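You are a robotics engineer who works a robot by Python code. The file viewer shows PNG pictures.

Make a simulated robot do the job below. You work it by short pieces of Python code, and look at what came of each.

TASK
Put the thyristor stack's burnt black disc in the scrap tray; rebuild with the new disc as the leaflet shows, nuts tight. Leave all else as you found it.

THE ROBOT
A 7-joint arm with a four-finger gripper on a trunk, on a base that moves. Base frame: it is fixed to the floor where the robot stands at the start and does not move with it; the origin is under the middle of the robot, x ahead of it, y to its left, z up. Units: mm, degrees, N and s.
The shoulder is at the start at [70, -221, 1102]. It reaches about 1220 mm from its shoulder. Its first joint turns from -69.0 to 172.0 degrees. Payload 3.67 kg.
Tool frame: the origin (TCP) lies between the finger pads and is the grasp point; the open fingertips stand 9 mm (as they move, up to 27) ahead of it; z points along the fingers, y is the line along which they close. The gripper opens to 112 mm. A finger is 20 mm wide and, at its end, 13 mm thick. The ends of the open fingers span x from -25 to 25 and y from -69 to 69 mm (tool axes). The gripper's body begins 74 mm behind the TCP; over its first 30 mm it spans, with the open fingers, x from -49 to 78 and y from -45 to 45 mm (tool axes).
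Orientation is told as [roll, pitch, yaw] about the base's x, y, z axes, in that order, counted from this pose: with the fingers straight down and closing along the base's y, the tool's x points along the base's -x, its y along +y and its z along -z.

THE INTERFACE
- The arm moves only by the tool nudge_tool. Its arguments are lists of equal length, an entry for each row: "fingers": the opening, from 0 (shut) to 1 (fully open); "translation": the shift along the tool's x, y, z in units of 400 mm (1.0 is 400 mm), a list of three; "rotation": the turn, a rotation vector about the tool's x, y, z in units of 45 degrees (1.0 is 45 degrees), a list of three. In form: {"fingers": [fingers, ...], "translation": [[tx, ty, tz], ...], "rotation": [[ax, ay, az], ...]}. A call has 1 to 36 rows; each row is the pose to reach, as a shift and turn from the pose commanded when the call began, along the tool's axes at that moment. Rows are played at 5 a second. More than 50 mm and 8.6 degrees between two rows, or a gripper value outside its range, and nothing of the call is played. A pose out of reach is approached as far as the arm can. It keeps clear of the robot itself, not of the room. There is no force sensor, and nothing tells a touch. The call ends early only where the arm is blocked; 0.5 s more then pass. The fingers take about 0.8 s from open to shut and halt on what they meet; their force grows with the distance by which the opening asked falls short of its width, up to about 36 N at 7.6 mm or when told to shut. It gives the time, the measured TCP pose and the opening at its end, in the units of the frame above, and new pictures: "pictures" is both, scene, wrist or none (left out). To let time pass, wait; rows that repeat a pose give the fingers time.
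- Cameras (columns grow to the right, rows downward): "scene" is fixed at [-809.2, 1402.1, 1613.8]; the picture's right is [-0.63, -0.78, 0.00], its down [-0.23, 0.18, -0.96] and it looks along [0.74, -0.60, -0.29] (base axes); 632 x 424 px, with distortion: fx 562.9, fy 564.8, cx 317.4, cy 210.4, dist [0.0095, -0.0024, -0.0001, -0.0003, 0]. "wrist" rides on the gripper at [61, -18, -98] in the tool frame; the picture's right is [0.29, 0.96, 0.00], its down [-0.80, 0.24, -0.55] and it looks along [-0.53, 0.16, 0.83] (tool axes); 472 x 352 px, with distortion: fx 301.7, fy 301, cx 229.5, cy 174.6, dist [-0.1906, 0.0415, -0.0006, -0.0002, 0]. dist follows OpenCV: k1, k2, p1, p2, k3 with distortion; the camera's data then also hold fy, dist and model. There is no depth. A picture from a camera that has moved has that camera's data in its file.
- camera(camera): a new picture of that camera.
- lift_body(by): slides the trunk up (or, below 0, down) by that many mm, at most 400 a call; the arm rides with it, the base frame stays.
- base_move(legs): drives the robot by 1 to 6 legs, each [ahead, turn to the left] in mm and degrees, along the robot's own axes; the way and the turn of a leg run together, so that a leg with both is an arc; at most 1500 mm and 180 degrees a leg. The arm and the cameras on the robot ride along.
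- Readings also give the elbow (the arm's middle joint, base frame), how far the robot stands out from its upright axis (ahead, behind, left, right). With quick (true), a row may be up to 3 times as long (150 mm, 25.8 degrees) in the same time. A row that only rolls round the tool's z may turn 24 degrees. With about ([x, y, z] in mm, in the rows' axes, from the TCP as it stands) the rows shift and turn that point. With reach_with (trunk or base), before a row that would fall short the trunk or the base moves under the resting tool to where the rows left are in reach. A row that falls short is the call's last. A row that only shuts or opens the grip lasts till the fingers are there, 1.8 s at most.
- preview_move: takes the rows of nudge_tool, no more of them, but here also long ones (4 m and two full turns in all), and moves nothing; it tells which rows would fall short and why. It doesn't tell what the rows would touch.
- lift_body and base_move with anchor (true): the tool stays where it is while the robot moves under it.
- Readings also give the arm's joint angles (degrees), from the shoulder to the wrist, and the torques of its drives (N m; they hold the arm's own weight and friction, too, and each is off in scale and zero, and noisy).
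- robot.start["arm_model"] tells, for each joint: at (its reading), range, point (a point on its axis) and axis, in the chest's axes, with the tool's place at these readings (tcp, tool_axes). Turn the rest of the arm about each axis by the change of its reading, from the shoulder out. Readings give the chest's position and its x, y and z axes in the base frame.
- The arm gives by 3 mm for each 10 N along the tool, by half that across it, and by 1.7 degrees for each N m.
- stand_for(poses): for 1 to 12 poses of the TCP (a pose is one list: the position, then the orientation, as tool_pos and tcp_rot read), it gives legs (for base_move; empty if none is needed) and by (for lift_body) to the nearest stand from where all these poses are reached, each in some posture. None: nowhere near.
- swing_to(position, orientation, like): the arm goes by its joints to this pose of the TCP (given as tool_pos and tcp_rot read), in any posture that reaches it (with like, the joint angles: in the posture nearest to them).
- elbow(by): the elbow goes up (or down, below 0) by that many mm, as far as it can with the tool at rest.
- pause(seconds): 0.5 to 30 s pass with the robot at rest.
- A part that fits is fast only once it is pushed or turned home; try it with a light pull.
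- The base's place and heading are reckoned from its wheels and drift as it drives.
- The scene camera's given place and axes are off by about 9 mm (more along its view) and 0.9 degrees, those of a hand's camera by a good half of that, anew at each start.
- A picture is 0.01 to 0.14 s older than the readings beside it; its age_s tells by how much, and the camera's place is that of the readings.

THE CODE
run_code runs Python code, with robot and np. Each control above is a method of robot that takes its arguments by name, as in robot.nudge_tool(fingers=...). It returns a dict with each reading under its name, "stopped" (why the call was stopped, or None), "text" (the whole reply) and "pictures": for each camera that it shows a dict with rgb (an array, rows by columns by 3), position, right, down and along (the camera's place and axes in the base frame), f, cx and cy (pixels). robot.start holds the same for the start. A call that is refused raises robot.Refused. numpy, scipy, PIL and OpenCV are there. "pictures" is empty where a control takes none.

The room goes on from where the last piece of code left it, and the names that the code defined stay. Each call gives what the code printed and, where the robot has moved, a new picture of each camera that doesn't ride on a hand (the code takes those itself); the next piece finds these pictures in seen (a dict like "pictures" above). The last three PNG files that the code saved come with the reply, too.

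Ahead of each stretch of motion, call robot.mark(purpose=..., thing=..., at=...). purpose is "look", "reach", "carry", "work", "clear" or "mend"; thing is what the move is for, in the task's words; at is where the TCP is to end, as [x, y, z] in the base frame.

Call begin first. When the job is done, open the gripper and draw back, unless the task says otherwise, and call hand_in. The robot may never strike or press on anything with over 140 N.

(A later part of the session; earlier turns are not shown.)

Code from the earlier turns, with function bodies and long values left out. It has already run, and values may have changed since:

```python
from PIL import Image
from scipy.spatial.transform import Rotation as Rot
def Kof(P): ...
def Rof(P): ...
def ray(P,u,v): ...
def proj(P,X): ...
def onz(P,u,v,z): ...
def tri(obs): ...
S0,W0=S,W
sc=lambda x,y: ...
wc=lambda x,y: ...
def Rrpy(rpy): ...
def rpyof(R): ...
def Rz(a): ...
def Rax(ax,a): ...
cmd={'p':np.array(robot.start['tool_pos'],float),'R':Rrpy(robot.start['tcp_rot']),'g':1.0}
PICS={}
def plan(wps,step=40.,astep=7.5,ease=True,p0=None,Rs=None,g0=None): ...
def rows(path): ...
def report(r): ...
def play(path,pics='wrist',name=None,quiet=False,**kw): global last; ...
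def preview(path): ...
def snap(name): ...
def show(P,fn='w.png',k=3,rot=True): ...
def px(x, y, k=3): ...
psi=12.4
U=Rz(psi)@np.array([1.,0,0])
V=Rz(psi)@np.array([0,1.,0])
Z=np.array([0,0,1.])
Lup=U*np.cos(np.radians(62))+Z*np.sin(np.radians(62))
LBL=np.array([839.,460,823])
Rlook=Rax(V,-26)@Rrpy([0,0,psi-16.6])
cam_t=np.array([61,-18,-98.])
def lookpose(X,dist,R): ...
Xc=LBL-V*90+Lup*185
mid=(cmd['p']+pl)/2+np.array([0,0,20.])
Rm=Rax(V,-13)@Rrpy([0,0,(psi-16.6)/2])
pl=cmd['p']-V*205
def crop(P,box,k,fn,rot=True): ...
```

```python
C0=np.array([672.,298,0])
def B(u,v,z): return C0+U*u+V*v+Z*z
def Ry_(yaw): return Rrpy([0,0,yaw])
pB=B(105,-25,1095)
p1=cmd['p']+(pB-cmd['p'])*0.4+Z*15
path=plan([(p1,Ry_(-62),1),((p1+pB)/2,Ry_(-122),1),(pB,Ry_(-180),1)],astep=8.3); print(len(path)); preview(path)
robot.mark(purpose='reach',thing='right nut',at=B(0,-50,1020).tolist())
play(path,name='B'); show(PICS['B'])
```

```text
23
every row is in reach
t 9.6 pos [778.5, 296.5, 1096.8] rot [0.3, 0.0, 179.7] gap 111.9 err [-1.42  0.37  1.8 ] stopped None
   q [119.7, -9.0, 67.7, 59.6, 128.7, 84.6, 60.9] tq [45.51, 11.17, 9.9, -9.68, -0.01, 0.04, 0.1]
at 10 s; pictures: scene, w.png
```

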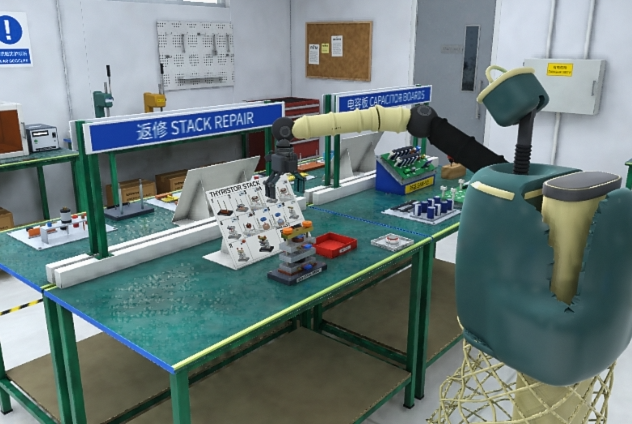

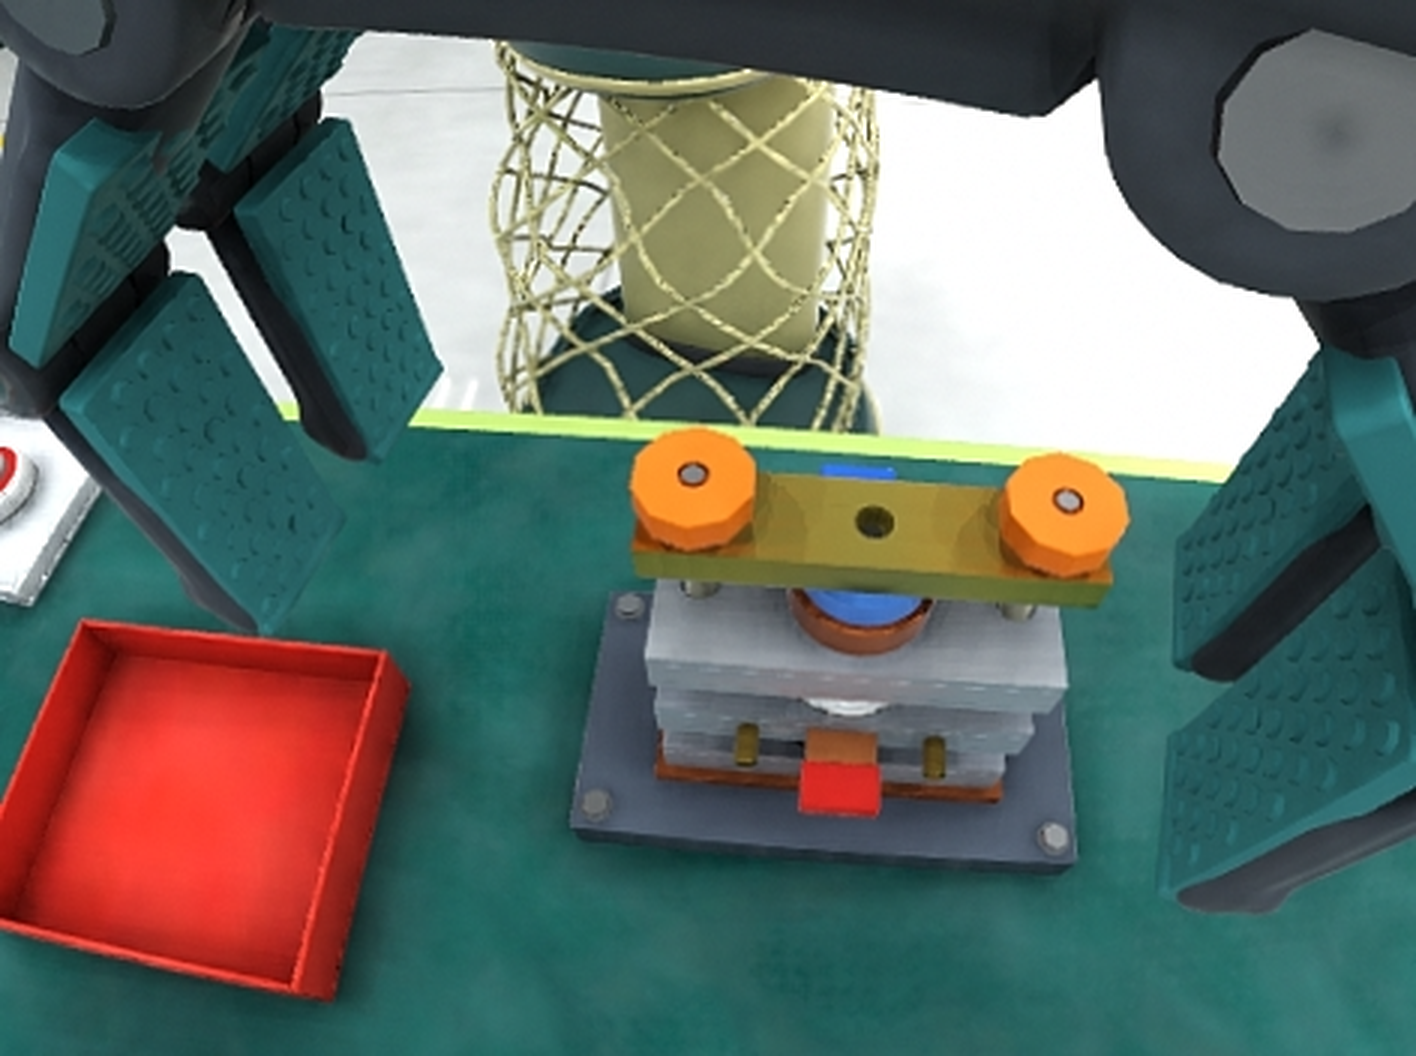

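```python
pC=B(-5,-125,1045)
path=plan([(B(65,-90,1075),Ry_(-227),1),(pC,Ry_(-274),1)],astep=8.3); print(len(path))
play(path,name='C'); show(PICS['C'])
```

```text
12
t 12.7 pos [693.9, 174.2, 1046.6] rot [-0.2, 0.0, 85.9] gap 111.9 err [-0.06 -0.64  1.6 ] stopped None
   q [136.5, -0.5, 49.2, 90.6, 144.2, 62.4, 152.8] tq [37.77, 11.57, 8.29, -11.51, -0.08, 0.11, 0.12]
at 13 s; pictures: scene, w.png
```

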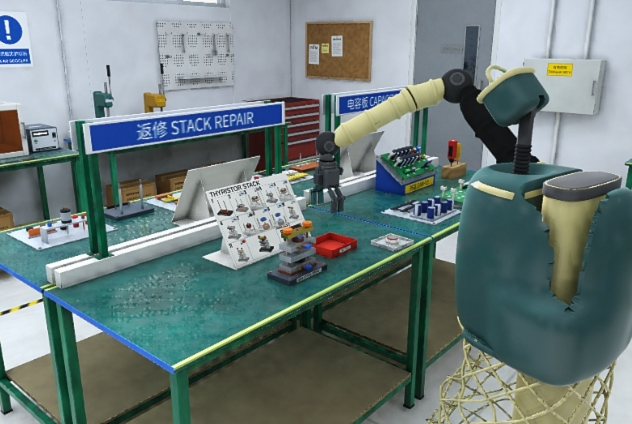

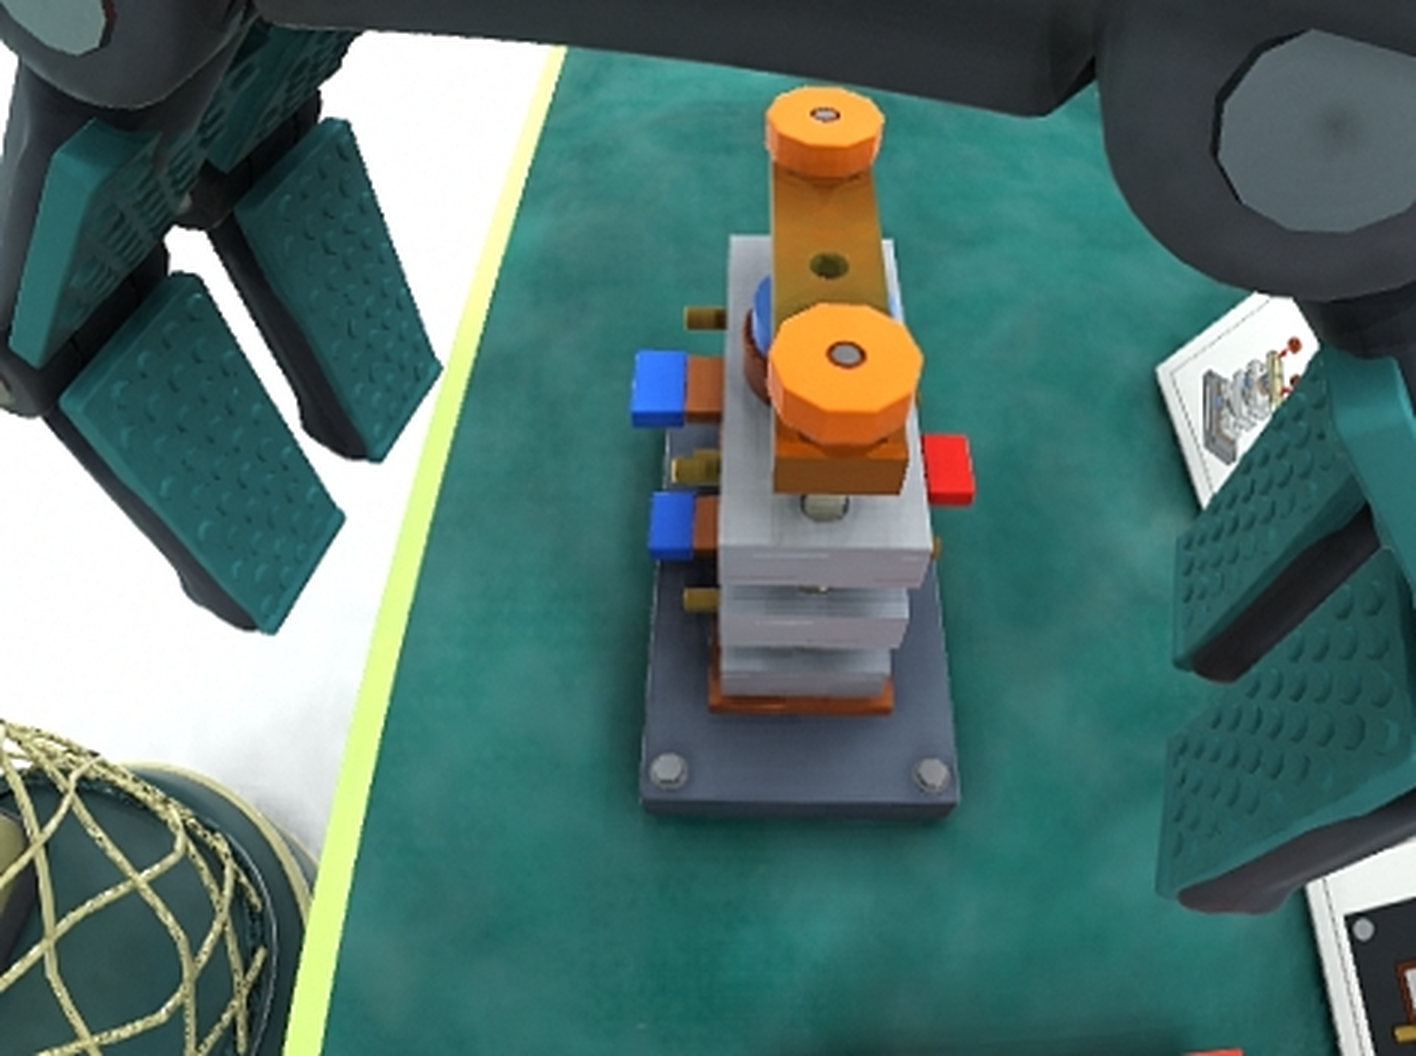

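```python
PICS['w0']=dict(W0,tool_pos=np.array(robot.start['tool_pos']),tcp_rot=np.array(robot.start['tcp_rot']))
for n,P in PICS.items():
    R=Rrpy(P['tcp_rot']); print(n,R.T@(P['position']-P['tool_pos']),np.round((Rof(P)@R).ravel(),4).tolist())
crop(PICS['w0'],(200,60,360,210),8,'a.png'); crop(PICS['B'],(180,135,390,300),8,'b.png'); crop(PICS['C'],(195,20,345,280),6,'c.png')
```

```text
w0 [ 61.6 -17.9 -97.3] [0.2882, 0.9576, 0.0018, -0.7974, 0.241, -0.5533, -0.5302, 0.1581, 0.833]
L1 [ 60.76 -17.78 -97.27] [0.2873, 0.9578, 0.0015, -0.7973, 0.24, -0.5538, -0.5308, 0.1579, 0.8327]
L2 [ 60.88 -17.91 -95.85] [0.2878, 0.9577, -0.0008, -0.7981, 0.2394, -0.5528, -0.5293, 0.1597, 0.8333]
B [ 61.01 -17.42 -96.09] [0.2885, 0.9575, -0.0002, -0.7984, 0.2405, -0.552, -0.5285, 0.1594, 0.8339]
C [ 61.16 -18.46 -97.64] [0.2874, 0.9578, -0.0003, -0.797, 0.239, -0.5547, -0.5313, 0.1597, 0.832]
at 13 s; pictures: a.png, b.png, c.png
```

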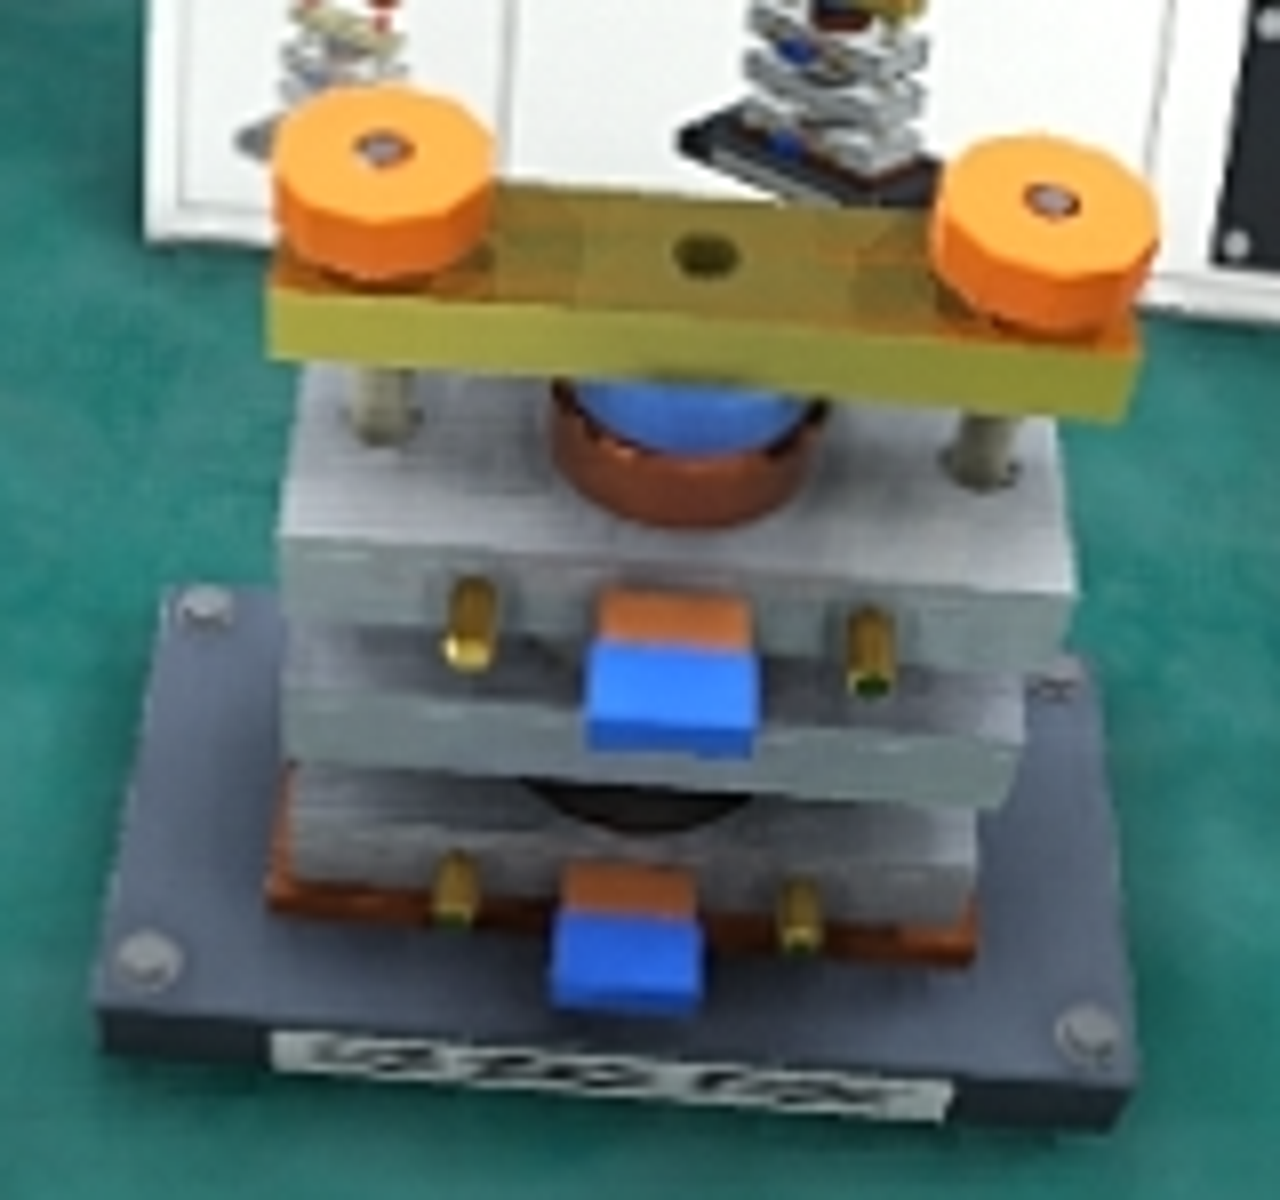

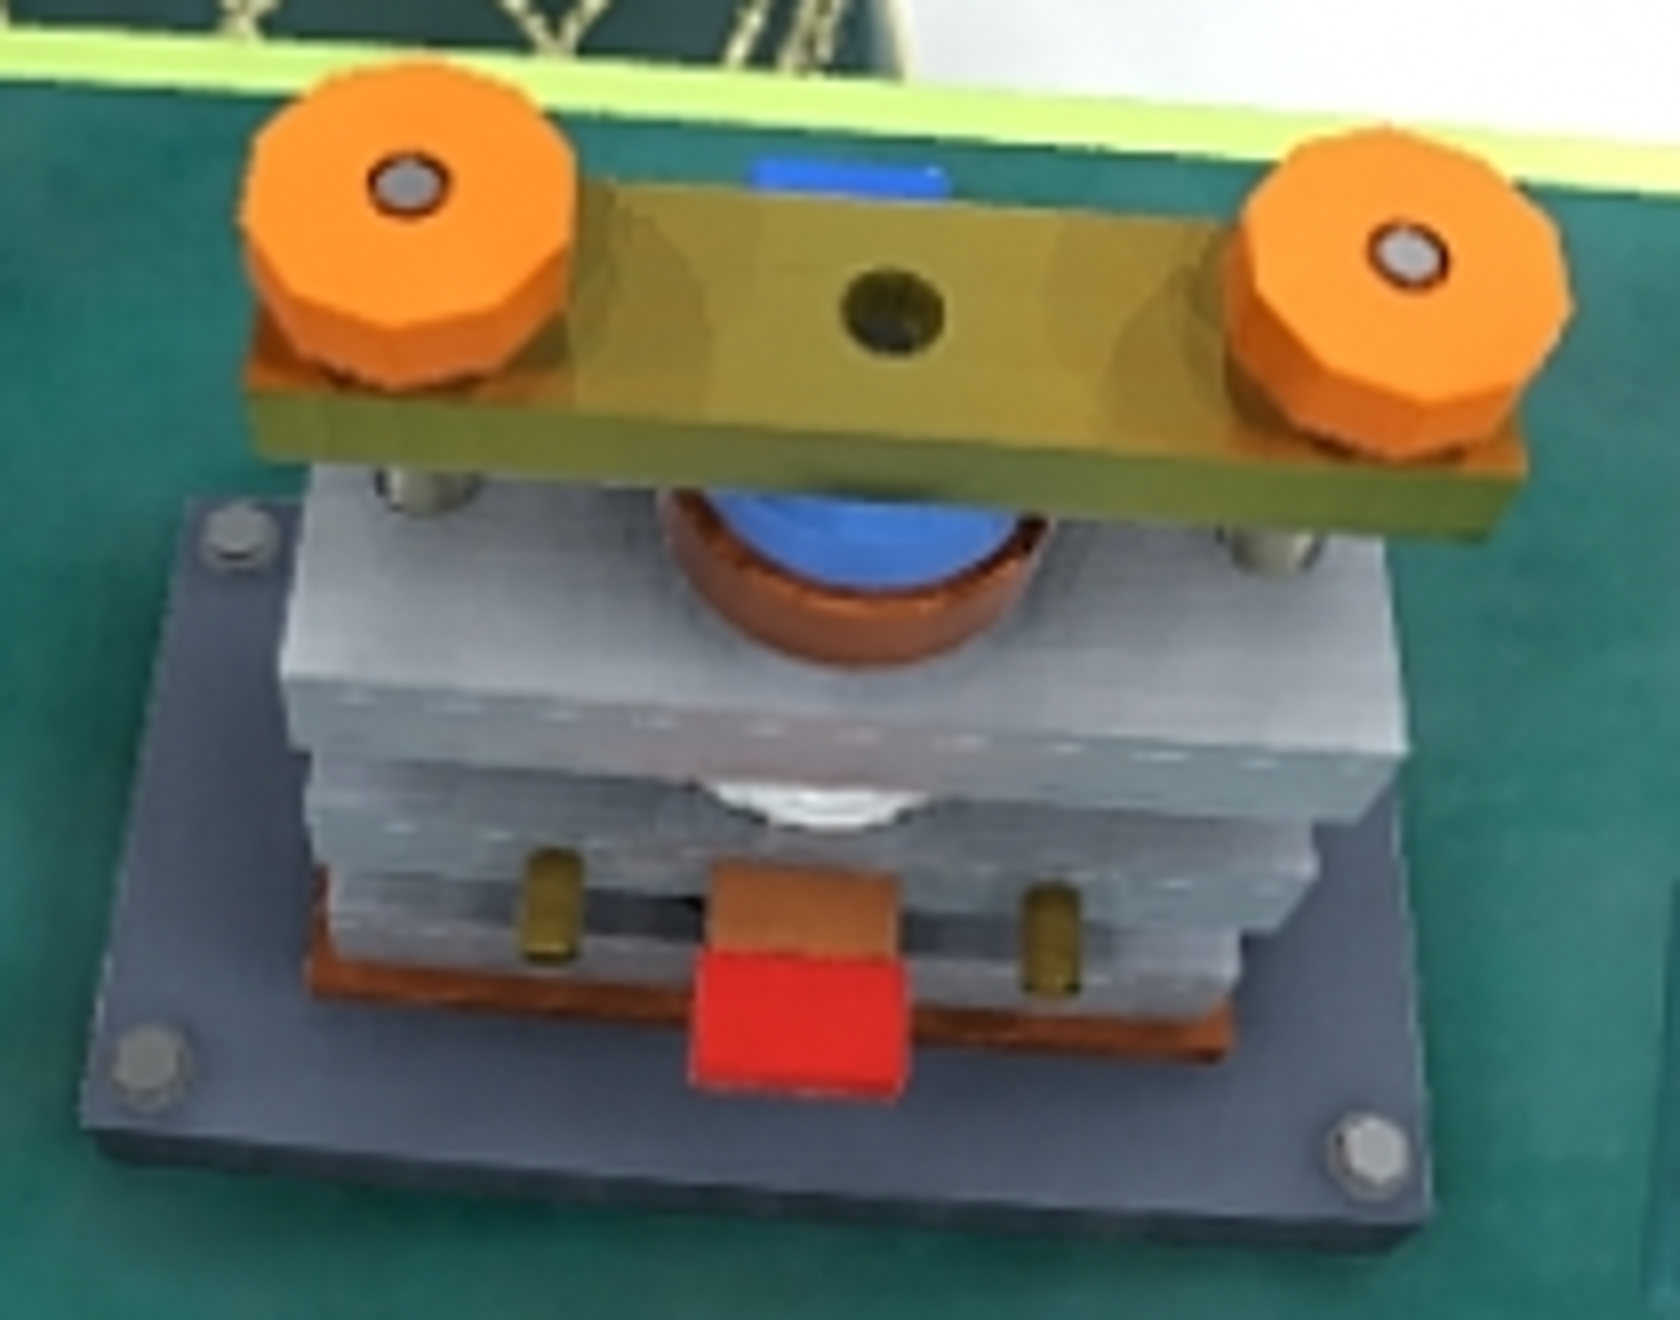

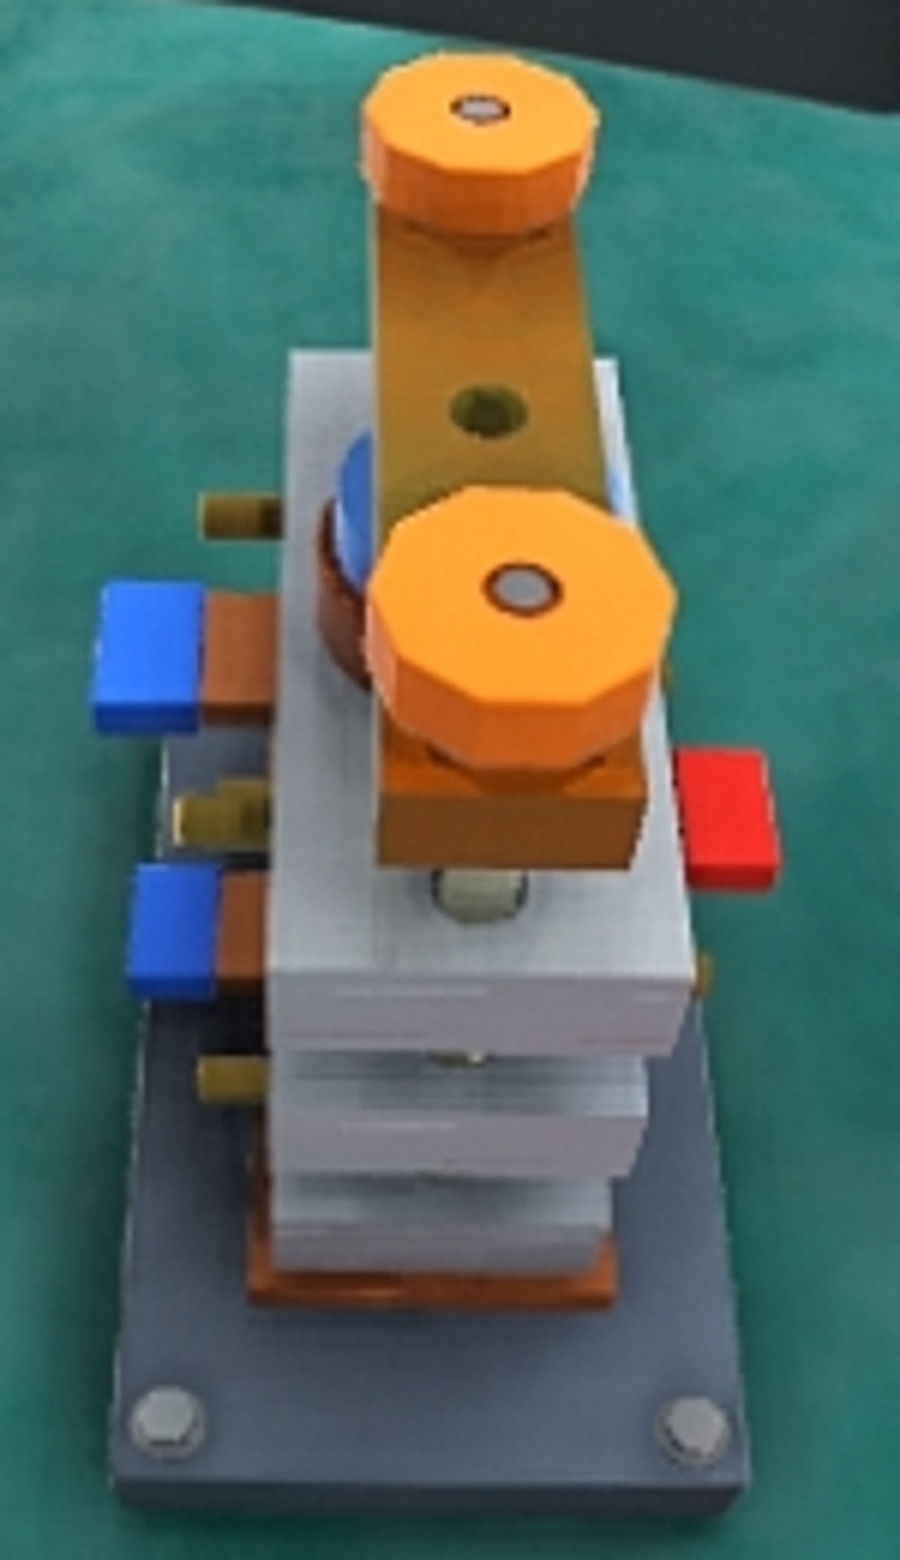

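```python
from scipy.optimize import least_squares
def cp(o,k): return lambda x,y:(471-(o[0]+(x+.5)/k-.5),351-(o[1]+(y+.5)/k-.5))
par=dict(cx=672,cy=298,psi=12.4,rod=48,zn=1003,zb=985,tb=14,bu=15,bv=62,cu=28,cv=62,z3=948,z2=908,z1=868,tc=20,iu=32,iv=65,zp=840,pu=55,pv=95,z0=822,su=46,sv=86,zs=845,tu=58,ti=42,tv=13,tt=6)
OBS=[]
def add(n,c,L):
    for e,x,y in L: OBS.append((n,compile(e,'e','eval'),np.array(c(x,y)),e))
add('w0',cp((200,60),8),[('0,rod,zn',384,148),('0,-rod,zn',1052,201),('0,0,zb',707,256),('-bu,bv,zb',270,290),('-bu,-bv,zb',1141,349),('-bu,bv,zb-tb',272,357),('-bu,-bv,zb-tb',1125,417),
('-cu,cv,z3',279,535),('-cu,-cv,z3',1075,594),('-cu,cv,z2',283,683),('-cu,-cv,z2',1021,740),('-cu,cv,z2-tc',287,758),('-cu,-cv,z2-tc',1003,809),('-cu,-cv,z1',975,862),('-cu,-cv,z1-tc',962,924),('-cu,cv,z1',291,811),('-cu,cv,z1-tc',295,875),
('-iu,iv,zp',268,908),('-iu,-iv,zp',972,966),('-pu,pv,zp',96,1007),('-pu,-pv,zp',1137,1086),('-pu,pv,z0',103,1052),('-pu,-pv,z0',1118,1130),('pu,pv,zp',165,587),('-su,sv,zs',147,958),('-su,-sv,zs',1088,1030),('su,sv,zs',205,603),
('-tu,tv,z3-tc/2+tt',586,712),('-tu,-tv,z3-tc/2+tt',760,725),('-ti,tv,z3-tc/2+tt',592,643),('-ti,-tv,z3-tc/2+tt',755,654),('-tu,tv,z3-tc/2-tt',587,746),('-tu,-tv,z3-tc/2-tt',754,758),('-tu,tv,z1-tc/2+tt',552,975),('-tu,-tv,z1-tc/2+tt',703,987),('-tu,tv,z1-tc/2-tt',554,1003),('-tu,-tv,z1-tc/2-tt',698,1015)])
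add('B',cp((180,135),8),[('0,-rod,zn',408,185),('0,rod,zn',1408,258),('0,0,zb',892,312),('bu,-bv,zb',246,388),('bu,bv,zb',1528,472),('bu,-bv,zb-tb',260,458),('bu,bv,zb-tb',1493,541),
('cu,-cv,z3',279,677),('cu,cv,z3',1408,751),('cu,-cv,z3-tc',294,750),('cu,cv,z3-tc',1357,821),('cu,-cv,z2',307,805),('cu,cv,z2',1316,873),('cu,-cv,z2-tc',318,863),('cu,cv,z2-tc',1277,929),('cu,-cv,z1',328,910),('cu,cv,z1',1241,973),('cu,-cv,z1-tc',337,955),('cu,cv,z1-tc',1213,1019),
('iu,-iv,zp',311,997),('iu,iv,zp',1225,1060),('pu,-pv,zp',81,1126),('pu,pv,zp',1432,1219),('pu,-pv,z0',105,1160),('pu,pv,z0',1400,1251),('-pu,-pv,zp',188,497),('su,-sv,zs',148,1060),('su,sv,zs',1373,1149),('-su,-sv,zs',238,531),
('tu,-tv,z2-tc/2+tt',692,1077),('tu,tv,z2-tc/2+tt',908,1090),('ti,-tv,z2-tc/2+tt',702,950),('ti,tv,z2-tc/2+tt',906,960)])
add('C',cp((195,20),6),[('0,rod,zn',480,108),('0,-rod,zn',522,588),('0,0,zb',488,411),('-bu,-bv,zb',378,794),('bu,-bv,zb',644,797),('-bu,-bv,zb-tb',379,865),('bu,-bv,zb-tb',630,868),
('-cu,-cv,z3',268,970),('cu,-cv,z3',696,975),('-cu,-cv,z3-tc',270,1050),('cu,-cv,z3-tc',668,1055),('-cu,cv,z3',290,350),('cu,cv,z3',615,358),('-cu,-cv,z2',270,1112),('cu,-cv,z2',647,1114),('-cu,-cv,z2-tc',272,1174),('cu,-cv,z2-tc',627,1176),
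('-cu,-cv,z1',272,1222),('cu,-cv,z1',611,1224),('-cu,-cv,z1-tc',274,1268),('cu,-cv,z1-tc',597,1271),('-iu,-iv,zp',250,1304),('iu,-iv,zp',613,1307),('-pu,-pv,zp',110,1478),('pu,-pv,zp',749,1482),('-pu,-pv,z0',118,1505),('pu,-pv,z0',735,1511),('-su,-sv,zs',166,1417),('su,-sv,zs',694,1427),
('-tu,tv,z3-tc/2+tt',104,581),('-tu,-tv,z3-tc/2+tt',91,702),('-ti,tv,z3-tc/2+tt',204,583),('-ti,-tv,z3-tc/2+tt',197,703),('-tu,-tv,z3-tc/2-tt',97,733),('-tu,tv,z1-tc/2+tt',137,865),('-tu,-tv,z1-tc/2+tt',127,978),('tu,tv,z2-tc/2+tt',763,750),('tu,-tv,z2-tc/2+tt',781,862),('tu,-tv,z2-tc/2-tt',773,890)])
FING=[((-25,56,9),442,368),((-5,56,9),381,461),((5,56,9),346,517),((25,56,9),274,633),((-25,-56,9),1176,540),((-5,-56,9),1173,662),((5,-56,9),1170,735),((25,-56,9),1157,890)]
Rm0=np.mean([Rof(P)@Rrpy(P['tcp_rot']) for P in PICS.values()],0); u_,_,v_=np.linalg.svd(Rm0); Rm0=u_@v_   # cam<-tool
tm0=np.array([61.1,-17.9,-97.5])
def toolpose(P):
    R=Rof(P).T@Rm0; return P['position']-R@tm0,R
def camfix(P,m,d=np.zeros(6)):
    p,R=toolpose(P); R=Rot.from_rotvec(np.radians(d[3:])).as_matrix()@R; p=p+d[:3]
    Rc=Rot.from_rotvec(np.radians(m[3:6])).as_matrix()@Rm0@R.T
    return dict(P,position=p+R@(tm0+m[:3]),right=Rc[0],down=Rc[1],along=Rc[2])
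def toolcam(m):
    Rc=Rot.from_rotvec(np.radians(m[3:6])).as_matrix()@Rm0
    return dict(W0,position=tm0+m[:3],right=Rc[0],down=Rc[1],along=Rc[2])
def fit(par,names,wf=0.7,verbose=True):
    keys=list(par); nk=len(keys)
    def res(x):
        p=dict(zip(keys,x[:nk])); m=x[nk:nk+6]; r=[]; Rp=Rz(p['psi']); c=np.array([p['cx'],p['cy'],0])
        for i,n in enumerate(names):
            d=x[nk+6+6*i:nk+12+6*i]; P=camfix(PICS[n],m,d); o=[a for a in OBS if a[0]==n]
            X=np.array([eval(a[1],{},p) for a in o],float)@Rp.T+c
            r+=list(((proj(P,X)-np.array([a[2] for a in o]))/0.4).ravel()); r+=list(d[:3]/0.4)+list(d[3:]/0.08)
        r+=list(m[:3]/4)+list(m[3:]/0.5)
        r+=list(((proj(toolcam(m),[f[0] for f in FING])-np.array([px(f[1],f[2]) for f in FING]))*wf).ravel())
        return np.array(r)
    x0=np.r_[[par[k] for k in keys],np.zeros(6+6*len(names))]
    s=least_squares(res,x0,loss='soft_l1'); x=s.x; cov=np.linalg.pinv(s.jac.T@s.jac); sd=np.sqrt(np.diag(cov))
    p=dict(zip(keys,x[:nk])); m=x[nk:nk+6]
    if verbose:
        print({k:(round(float(v),2),round(float(sd[i]),2)) for i,(k,v) in enumerate(p.items())}); print('mount',m,sd[nk:nk+6]); print(x[nk+6:].reshape(-1,6)); print('rms',np.sqrt(np.mean(s.fun**2)))
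        print('finger res',(proj(toolcam(m),[f[0] for f in FING])-np.array([px(f[1],f[2]) for f in FING])).T)
    return p,m,{n:x[nk+6+6*i:nk+12+6*i] for i,n in enumerate(names)}
pa,ma,da=fit(par,['w0','B','C'],wf=0.0)
pb,mb,db=fit(par,['w0','B','C'],wf=0.7)
```

```text
{'cx': (688.91, 0.48), 'cy': (308.42, 0.47), 'psi': (11.45, 0.36), 'rod': (49.88, 0.42), 'zn': (1003.28, 4.35), 'zb': (987.07, 4.4), 'tb': (13.44, 0.36), 'bu': (14.71, 0.21), 'bv': (65.8, 0.52), 'cu': (27.82, 0.25), 'cv': (63.89, 0.51), 'z3': (947.61, 4.53), 'z2': (909.96, 4.7), 'z1': (872.89, 4.88), 'tc': (19.87, 0.37), 'iu': (31.66, 0.44), 'iv': (67.87, 0.61), 'zp': (844.42, 5.05), 'pu': (54.61, 0.5), 'pv': (99.12, 0.82), 'z0': (826.68, 5.13), 'su': (45.02, 0.45), 'sv': (89.8, 0.75), 'zs': (847.19, 5.04), 'tu': (55.93, 0.47), 'ti': (40.19, 0.41), 'tv': (12.9, 0.17), 'tt': (3.62, 0.24)}
mount [-4.13  2.56 -0.08  0.43 -0.42 -0.12] [1.62 1.33 4.   0.13 0.21 0.29]
[[ 0.15 -0.04  0.23  0.03 -0.05 -0.04]
 [ 0.03  0.12  0.18  0.02 -0.02 -0.03]
 [-0.19 -0.07 -0.85 -0.02  0.    0.1 ]]
rms 0.8255064339573257
finger res [[-4.87 -5.66 -6.72 -7.95  4.45  5.08  5.45  5.43]
 [-8.41 -8.88 -7.79 -8.16 -6.31 -6.12 -4.61 -3.96]]
{'cx': (688.87, 0.39), 'cy': (308.59, 0.34), 'psi': (11.65, 0.15), 'rod': (49.81, 0.2), 'zn': (997.17, 0.78), 'zb': (980.97, 0.79), 'tb': (13.43, 0.34), 'bu': (14.69, 0.18), 'bv': (65.72, 0.21), 'cu': (27.79, 0.13), 'cv': (63.82, 0.19), 'z3': (941.56, 0.9), 'z2': (903.94, 1.07), 'z1': (866.89, 1.25), 'tc': (19.86, 0.34), 'iu': (31.63, 0.37), 'iv': (67.79, 0.37), 'zp': (838.44, 1.43), 'pu': (54.56, 0.3), 'pv': (99.01, 0.37), 'z0': (820.71, 1.51), 'su': (44.97, 0.32), 'sv': (89.7, 0.36), 'zs': (841.19, 1.44), 'tu': (55.87, 0.22), 'ti': (40.15, 0.27), 'tv': (12.89, 0.14), 'tt': (3.61, 0.23)}
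mount [-4.59  1.8   6.25  0.42 -0.53  0.04] [0.38 0.34 0.44 0.13 0.09 0.12]
[[ 0.16 -0.05  0.24  0.02 -0.05 -0.04]
 [ 0.13  0.07  0.16  0.02 -0.03 -0.02]
 [-0.36 -0.02 -0.74 -0.01  0.01  0.12]]
rms 0.8380593658262532
finger res [[-0.63 -0.16 -0.49 -0.08 -0.17  0.09  0.32  0.13]
 [ 0.58 -0.3   0.45 -0.93  0.95 -0.09  0.53 -1.26]]
at 13 s; pictures: none, as the robot has not moved
```

```python
M=mb.copy(); par=pb
C0=np.array([par['cx'],par['cy'],0]); psi=par['psi']; U=Rz(psi)@np.array([1.,0,0]); V=Rz(psi)@np.array([0,1.,0])
def toB(X): X=np.array(X,float); d=X-C0; return np.stack([d@U,d@V,X[...,2]],-1)
def F(n): return camfix(PICS[n],M,db.get(n,np.zeros(6)))
TC=toolcam(M)
c=cp((195,20),6)
for x,y in [(367,588),(394,668),(476,700),(578,702),(656,666),(677,600),(640,530),(570,490),(470,488),(398,520)]:
    q=toB(onz(F('C'),*c(x,y),997.2))-np.array([0,-49.8,0]); print(np.hypot(q[0],q[1]).round(1),np.degrees(np.arctan2(q[1],q[0])).round(0),end=' | ')
print()
for z in (997,985,984,983): print(z,[(471-a,351-b) for a,b in proj(F('C'),[B(0,-50-16.3,z)])],np.array([476,765])/6+np.array([195,20]))
print('pose err C',toolpose(PICS['C'])[0]-cmd['p'],rpyof(toolpose(PICS['C'])[1]),rpyof(cmd['R']))
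pN=B(0,-49.9,1032)
robot.mark(purpose='reach',thing='right nut',at=B(0,-49.9,1010).tolist())
play(plan([(pN,Ry_(-280),48/112)],step=25),name='N1'); show(PICS['N1'])
print(toB(toolpose(PICS['N1'])[0]))
```

```text
16.9 -178.0 | 18.7 -139.0 | 17.5 -109.0 | 17.2 -73.0 | 17.6 -39.0 | 17.0 -4.0 | 17.1 35.0 | 17.5 68.0 | 16.9 107.0 | 16.9 142.0 | 
997 [(np.float64(282.9849088169052), np.float64(136.65267045040736))] [274.33 147.5 ]
985 [(np.float64(281.04470757207616), np.float64(148.86103534254812))] [274.33 147.5 ]
984 [(np.float64(280.8904394994914), np.float64(149.8256675686555))] [274.33 147.5 ]
983 [(np.float64(280.73726668294574), np.float64(150.78258110378945))] [274.33 147.5 ]
pose err C [ 0.42 -0.59  1.85] [-0.13 -0.08 85.87] [ 0.  0. 86.]
t 14.0 pos [698.4, 260.0, 1032.1] rot [0.0, 0.0, 80.1] gap 47.8 err [-0.55  0.28  0.1 ] stopped None
   q [133.7, -9.0, 50.2, 81.5, 147.3, 63.9, 159.4] tq [38.56, 14.11, 7.11, -11.78, -0.09, 0.1, 0.12]
[  -0.72  -48.65 1031.64]
at 14 s; pictures: scene, w.png
```

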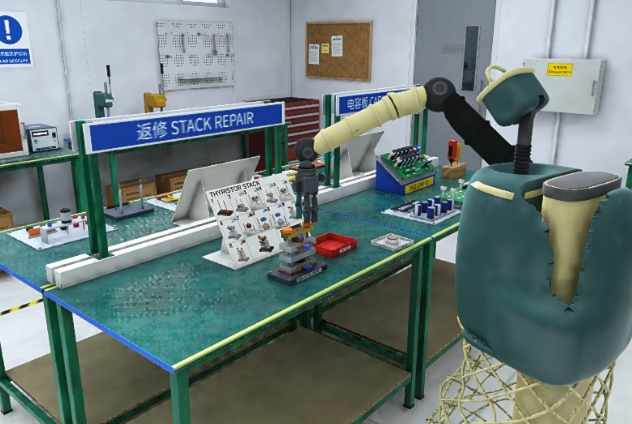

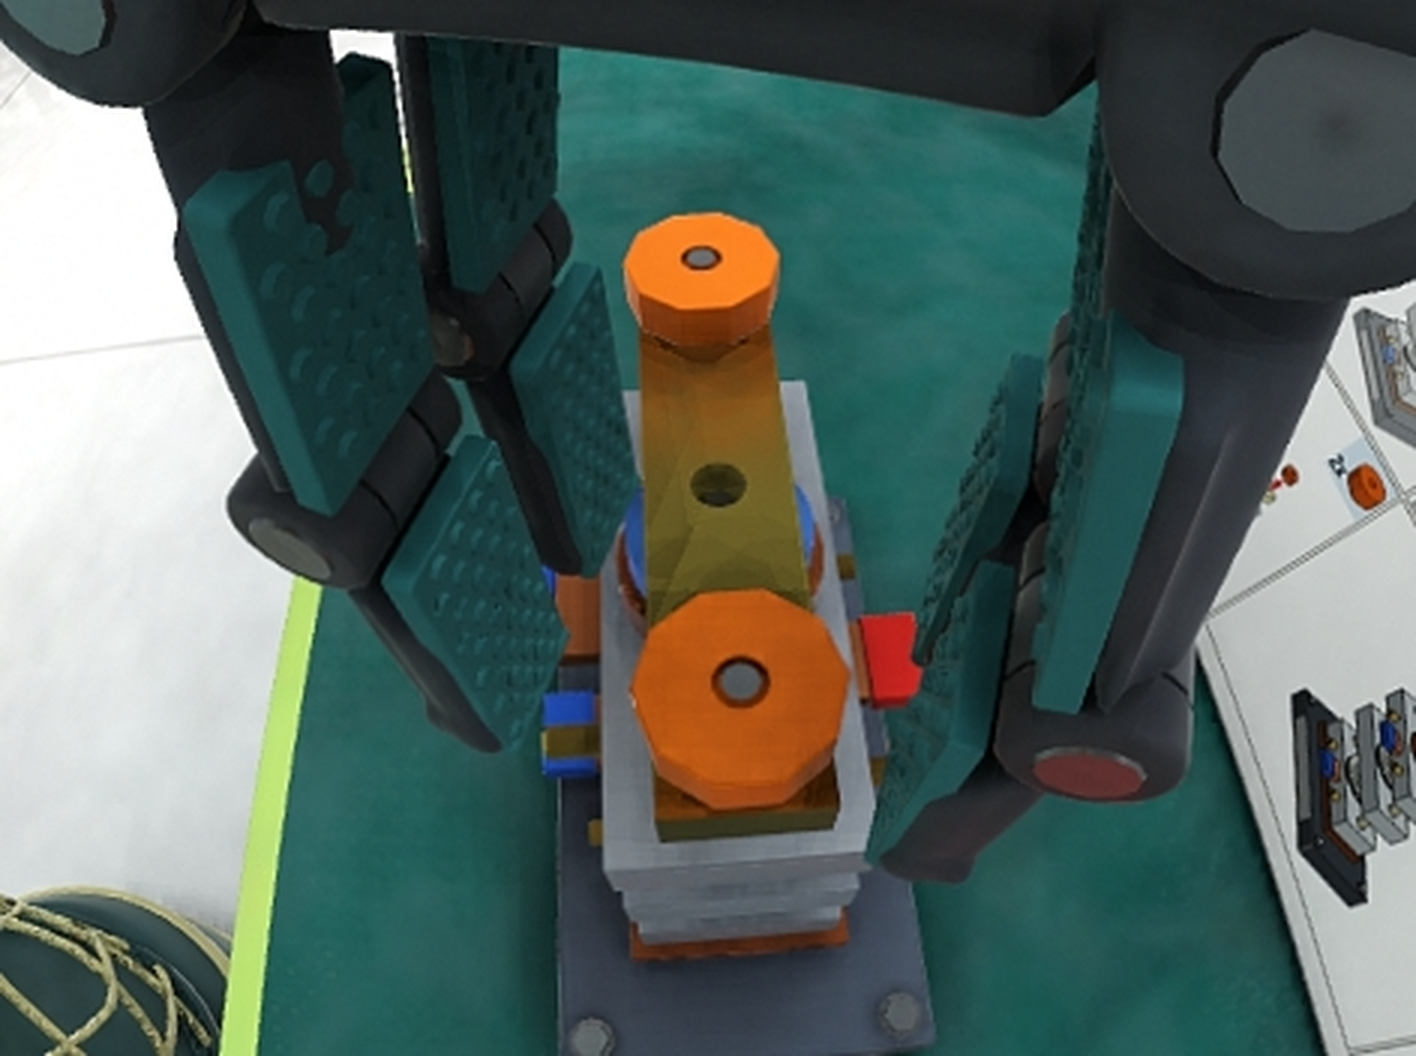

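```python
def onplane(P,u,v,ax,val):
    o,d=ray(P,u,v); return o+d*(val-o[ax])/d[ax]
for x,p in [(25,(510,750)),(5,(570,632)),(-5,(600,572)),(25,(868,858))]:
    print(x,onplane(TC,*px(*p),0,x))
print('pad root',onplane(TC,*px(384,577),0,25),onplane(TC,*px(410,600),0,25),'open pad root',onplane(TC,*px(63,400),0,25),onplane(TC,*px(85,418),0,25))
print('knuckles',[onplane(TC,*px(*p),0,25) for p in [(283,548),(228,510),(1090,773),(1188,770),(997,745)]])
print('fingerback',[onplane(TC,*px(*p),0,25) for p in [(430,720),(965,880),(355,595),(1035,800)]])
print('prox',[onplane(TC,*px(*p),0,25) for p in [(178,255),(146,110),(1343,305),(1205,620)]])
print('root hub',[onplane(TC,*px(*p),0,25) for p in [(1335,130),(1100,130)]],[onplane(TC,*px(*p),0,30) for p in [(1335,130),(1100,130)]])
P=F('N1')
print(toB(onz(P,*px(741,681),997.2)),toB(onz(P,*px(701,258),997.2)),toB(onz(P,*px(718,485),981)))
print(tri([(P,*px(741,681)),(F('B'),*cp((180,135),8)(408,185)),(F('w0'),*cp((200,60),8)(1052,201))]),B(0,-49.9,997))
crop(seen['scene'],(280,140,340,290),8,'a.png',rot=False)
```

```text
25 [25.   24.8  24.03]
5 [ 5.   24.36 25.82]
-5 [-5.   23.29 24.09]
25 [ 25.   -24.44  24.15]
pad root [ 25.    28.05 -19.69] [ 25.    26.37 -16.16] open pad root [ 25.    58.88 -36.36] [ 25.    57.44 -34.17]
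knuckles [array([ 25.  ,  40.3 , -19.25]), array([ 25.  ,  44.77, -24.05]), array([ 25.  , -38.  , -19.32]), array([ 25.  , -44.45, -24.51]), array([ 25.  , -29.6 , -20.24])]
fingerback [array([25.  , 36.61, 22.42]), array([ 25.  , -36.68,  22.37]), array([ 25.  ,  34.05, -13.14]), array([ 25.  , -35.89, -10.17])]
prox [array([ 25.  ,  30.24, -58.11]), array([ 25.  ,  26.45, -69.  ]), array([ 25.  , -32.  , -69.46]), array([ 25.  , -36.25, -45.52])]
root hub [array([ 25.  , -28.27, -76.48]), array([ 25.  , -20.41, -74.24])] [array([ 30.  , -26.34, -78.82]), array([ 30.  , -19.73, -76.94])]
[ -0.52 -50.11 997.2 ] [ -0.17  48.92 997.2 ] [ -0.44  -0.62 981.  ]
(array([698.5 , 259.62, 996.89]), array([0.07, 0.02, 0.08])) [698.95 259.72 997.  ]
at 14 s; pictures: a.png
```

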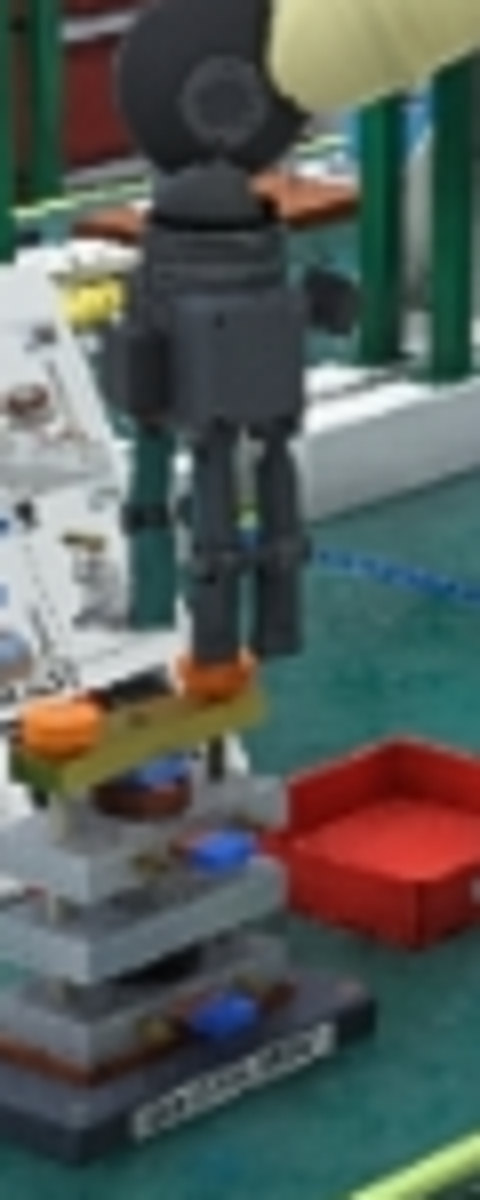

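```python
def tip(gap): return 9+np.sqrt(65**2-(gap/2-11.5)**2)-np.sqrt(65**2-44.5**2)
def roll(p0,y0,y1,dz,g,step=23.):
    n=int(np.ceil(abs(y1-y0)/step)); return [(p0+Z*dz*k/n,Ry_(y0+(y1-y0)*k/n),g) for k in range(1,n+1)]
NR=cmd['p']+U*0.2-V*1.2; NR[2]=1011
play(plan([(NR,None,None)],step=12)+[(NR,cmd['R'],0.0)],name='N2')
robot.mark(purpose='work',thing='right nut',at=NR.tolist())
play(roll(NR,-280,-270,0,0,10)+roll(NR,-270,-172,0.8,0,20),name='N3')
crop(PICS['N2'],(150,60,360,300),5,'a.png'); show(PICS['N3'])
```

```text
t 15.7 pos [697.3, 258.9, 1010.9] rot [0.1, 0.1, 80.1] gap 31.4 err [-2.09  0.31 -0.1 ] stopped None
   q [132.6, -9.3, 49.4, 82.3, 146.6, 62.2, 159.8] tq [41.23, 16.77, 6.38, -12.87, -0.44, -0.35, -0.04]
t 17.2 pos [698.6, 260.2, 1011.4] rot [-0.1, 0.3, -171.9] gap 31.4 err [-0.79  1.61 -0.4 ] stopped None
   q [120.2, -1.3, 66.6, 82.4, 124.3, 73.2, 64.1] tq [44.62, 11.62, 12.58, -7.08, 0.13, 1.27, 0.1]
at 17 s; pictures: scene, a.png, w.png
```

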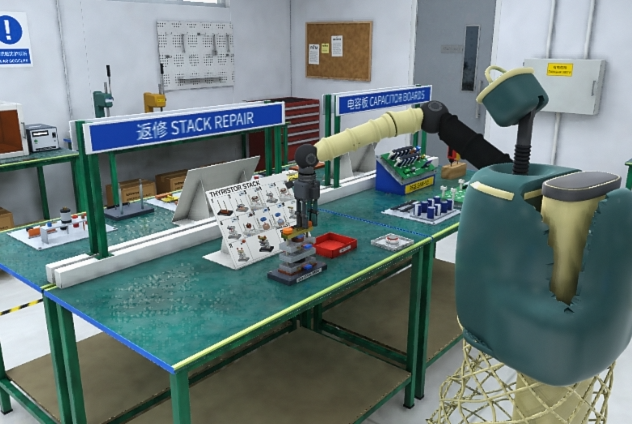

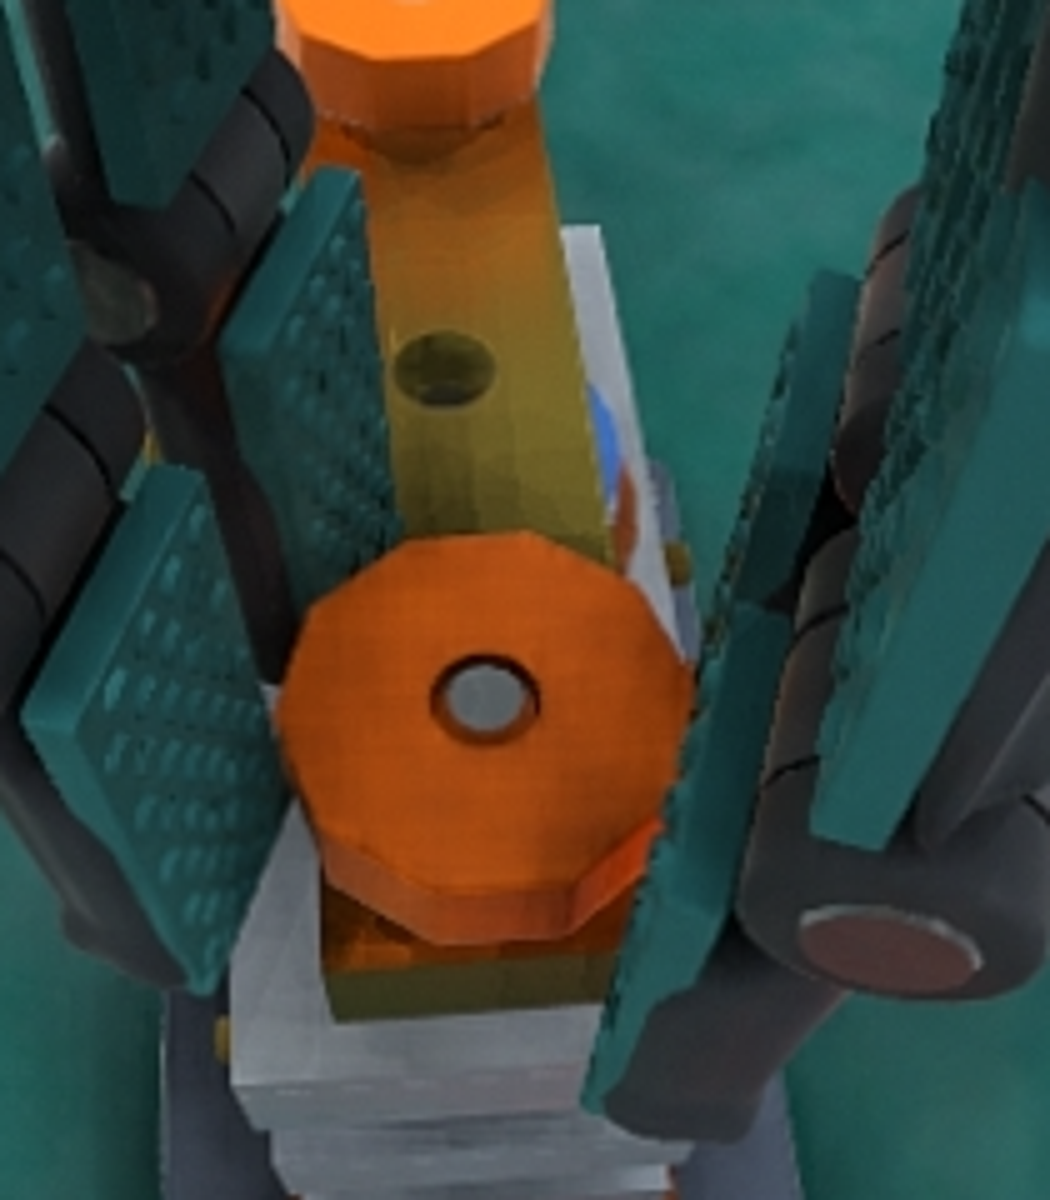

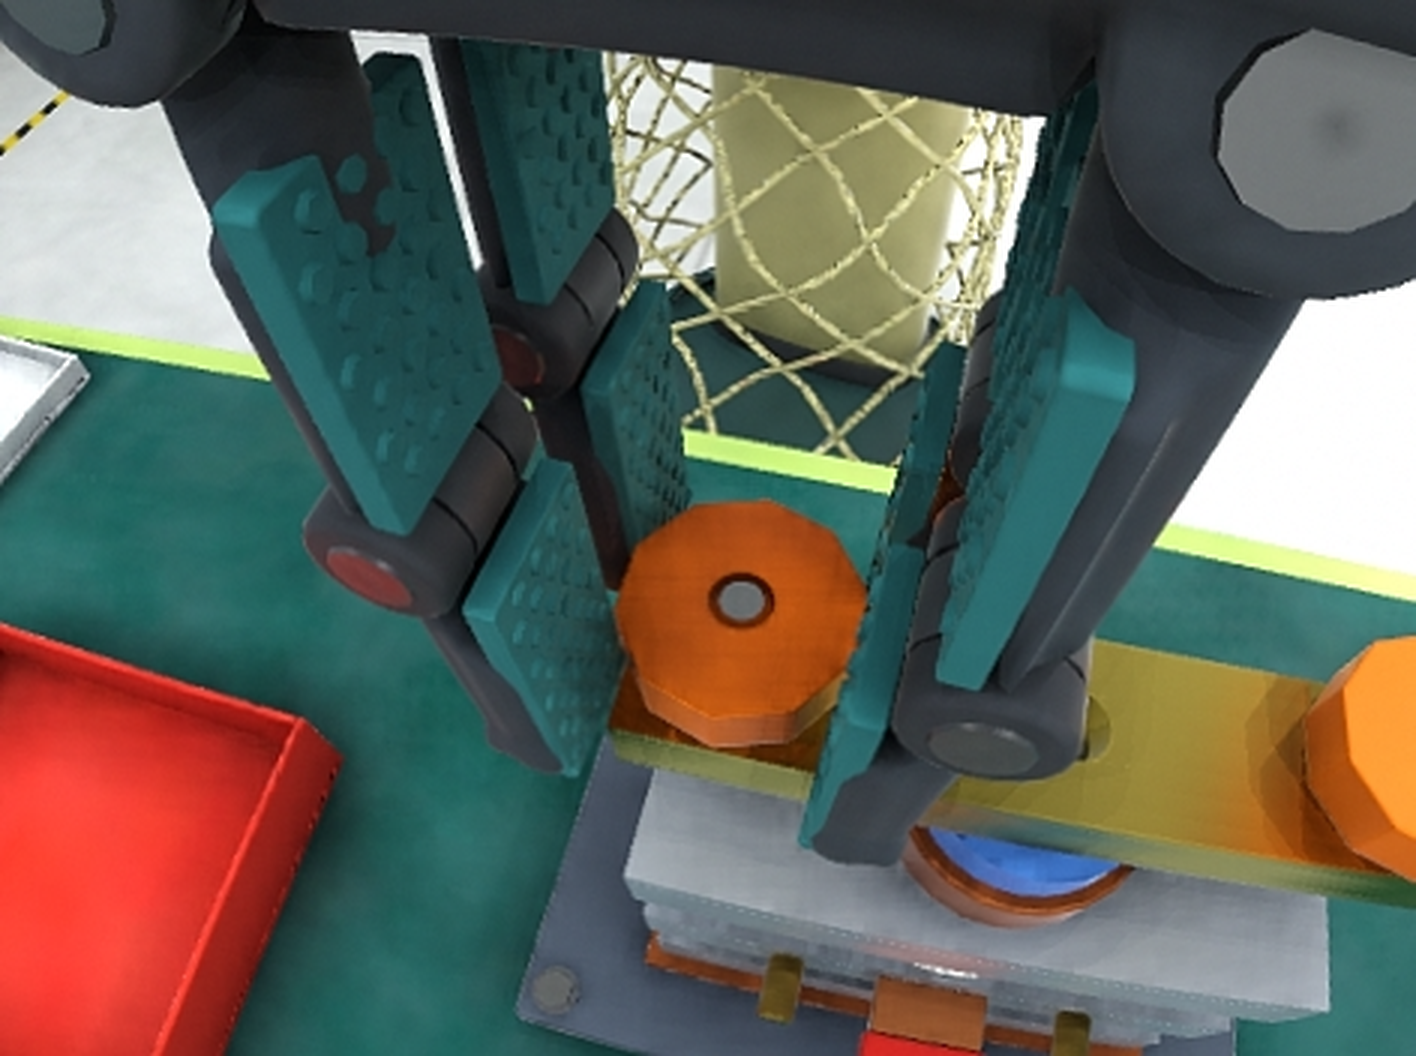

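```python
for n in ('N2','N3'): print(toolpose(PICS[n])[0],rpyof(toolpose(PICS[n])[1]))
NR=NR+np.array([-1.0,0.9,0]); p=NR.copy(); p[2]=1011.6
play(roll(p,-172,44,0.9,0,22),name='N4')
print(toolpose(PICS['N4'])[0])
def zoomrow(names,box,k,fn):
    ims=[Image.fromarray(PICS[n]['rgb']).rotate(180).crop(box) for n in names]
    w,h=ims[0].size; out=Image.new('RGB',(w*k*len(ims),h*k))
    for i,im in enumerate(ims): out.paste(im.resize((w*k,h*k),Image.BICUBIC),(i*w*k,0))
    out.save(fn)
zoomrow(['N2','N3','N4'],(227,180,267,220),14,'a.png'); show(PICS['N4'])
```

```text
[ 699.61  259.99 1010.95] [ 0.08  0.07 80.02]
[ 698.69  258.73 1010.51] [  -0.02    0.27 -171.87]
t 19.8 pos [698.9, 258.3, 1011.8] rot [0.3, 0.1, 44.0] gap 31.4 err [ 0.51 -1.19 -0.7 ] stopped None
   q [103.4, 2.4, 88.1, 82.3, 103.6, 90.5, -144.3] tq [49.25, 6.52, 17.37, -2.6, -0.33, 1.05, 0.08]
[ 698.63  260.58 1011.7 ]
at 20 s; pictures: scene, a.png, w.png
```

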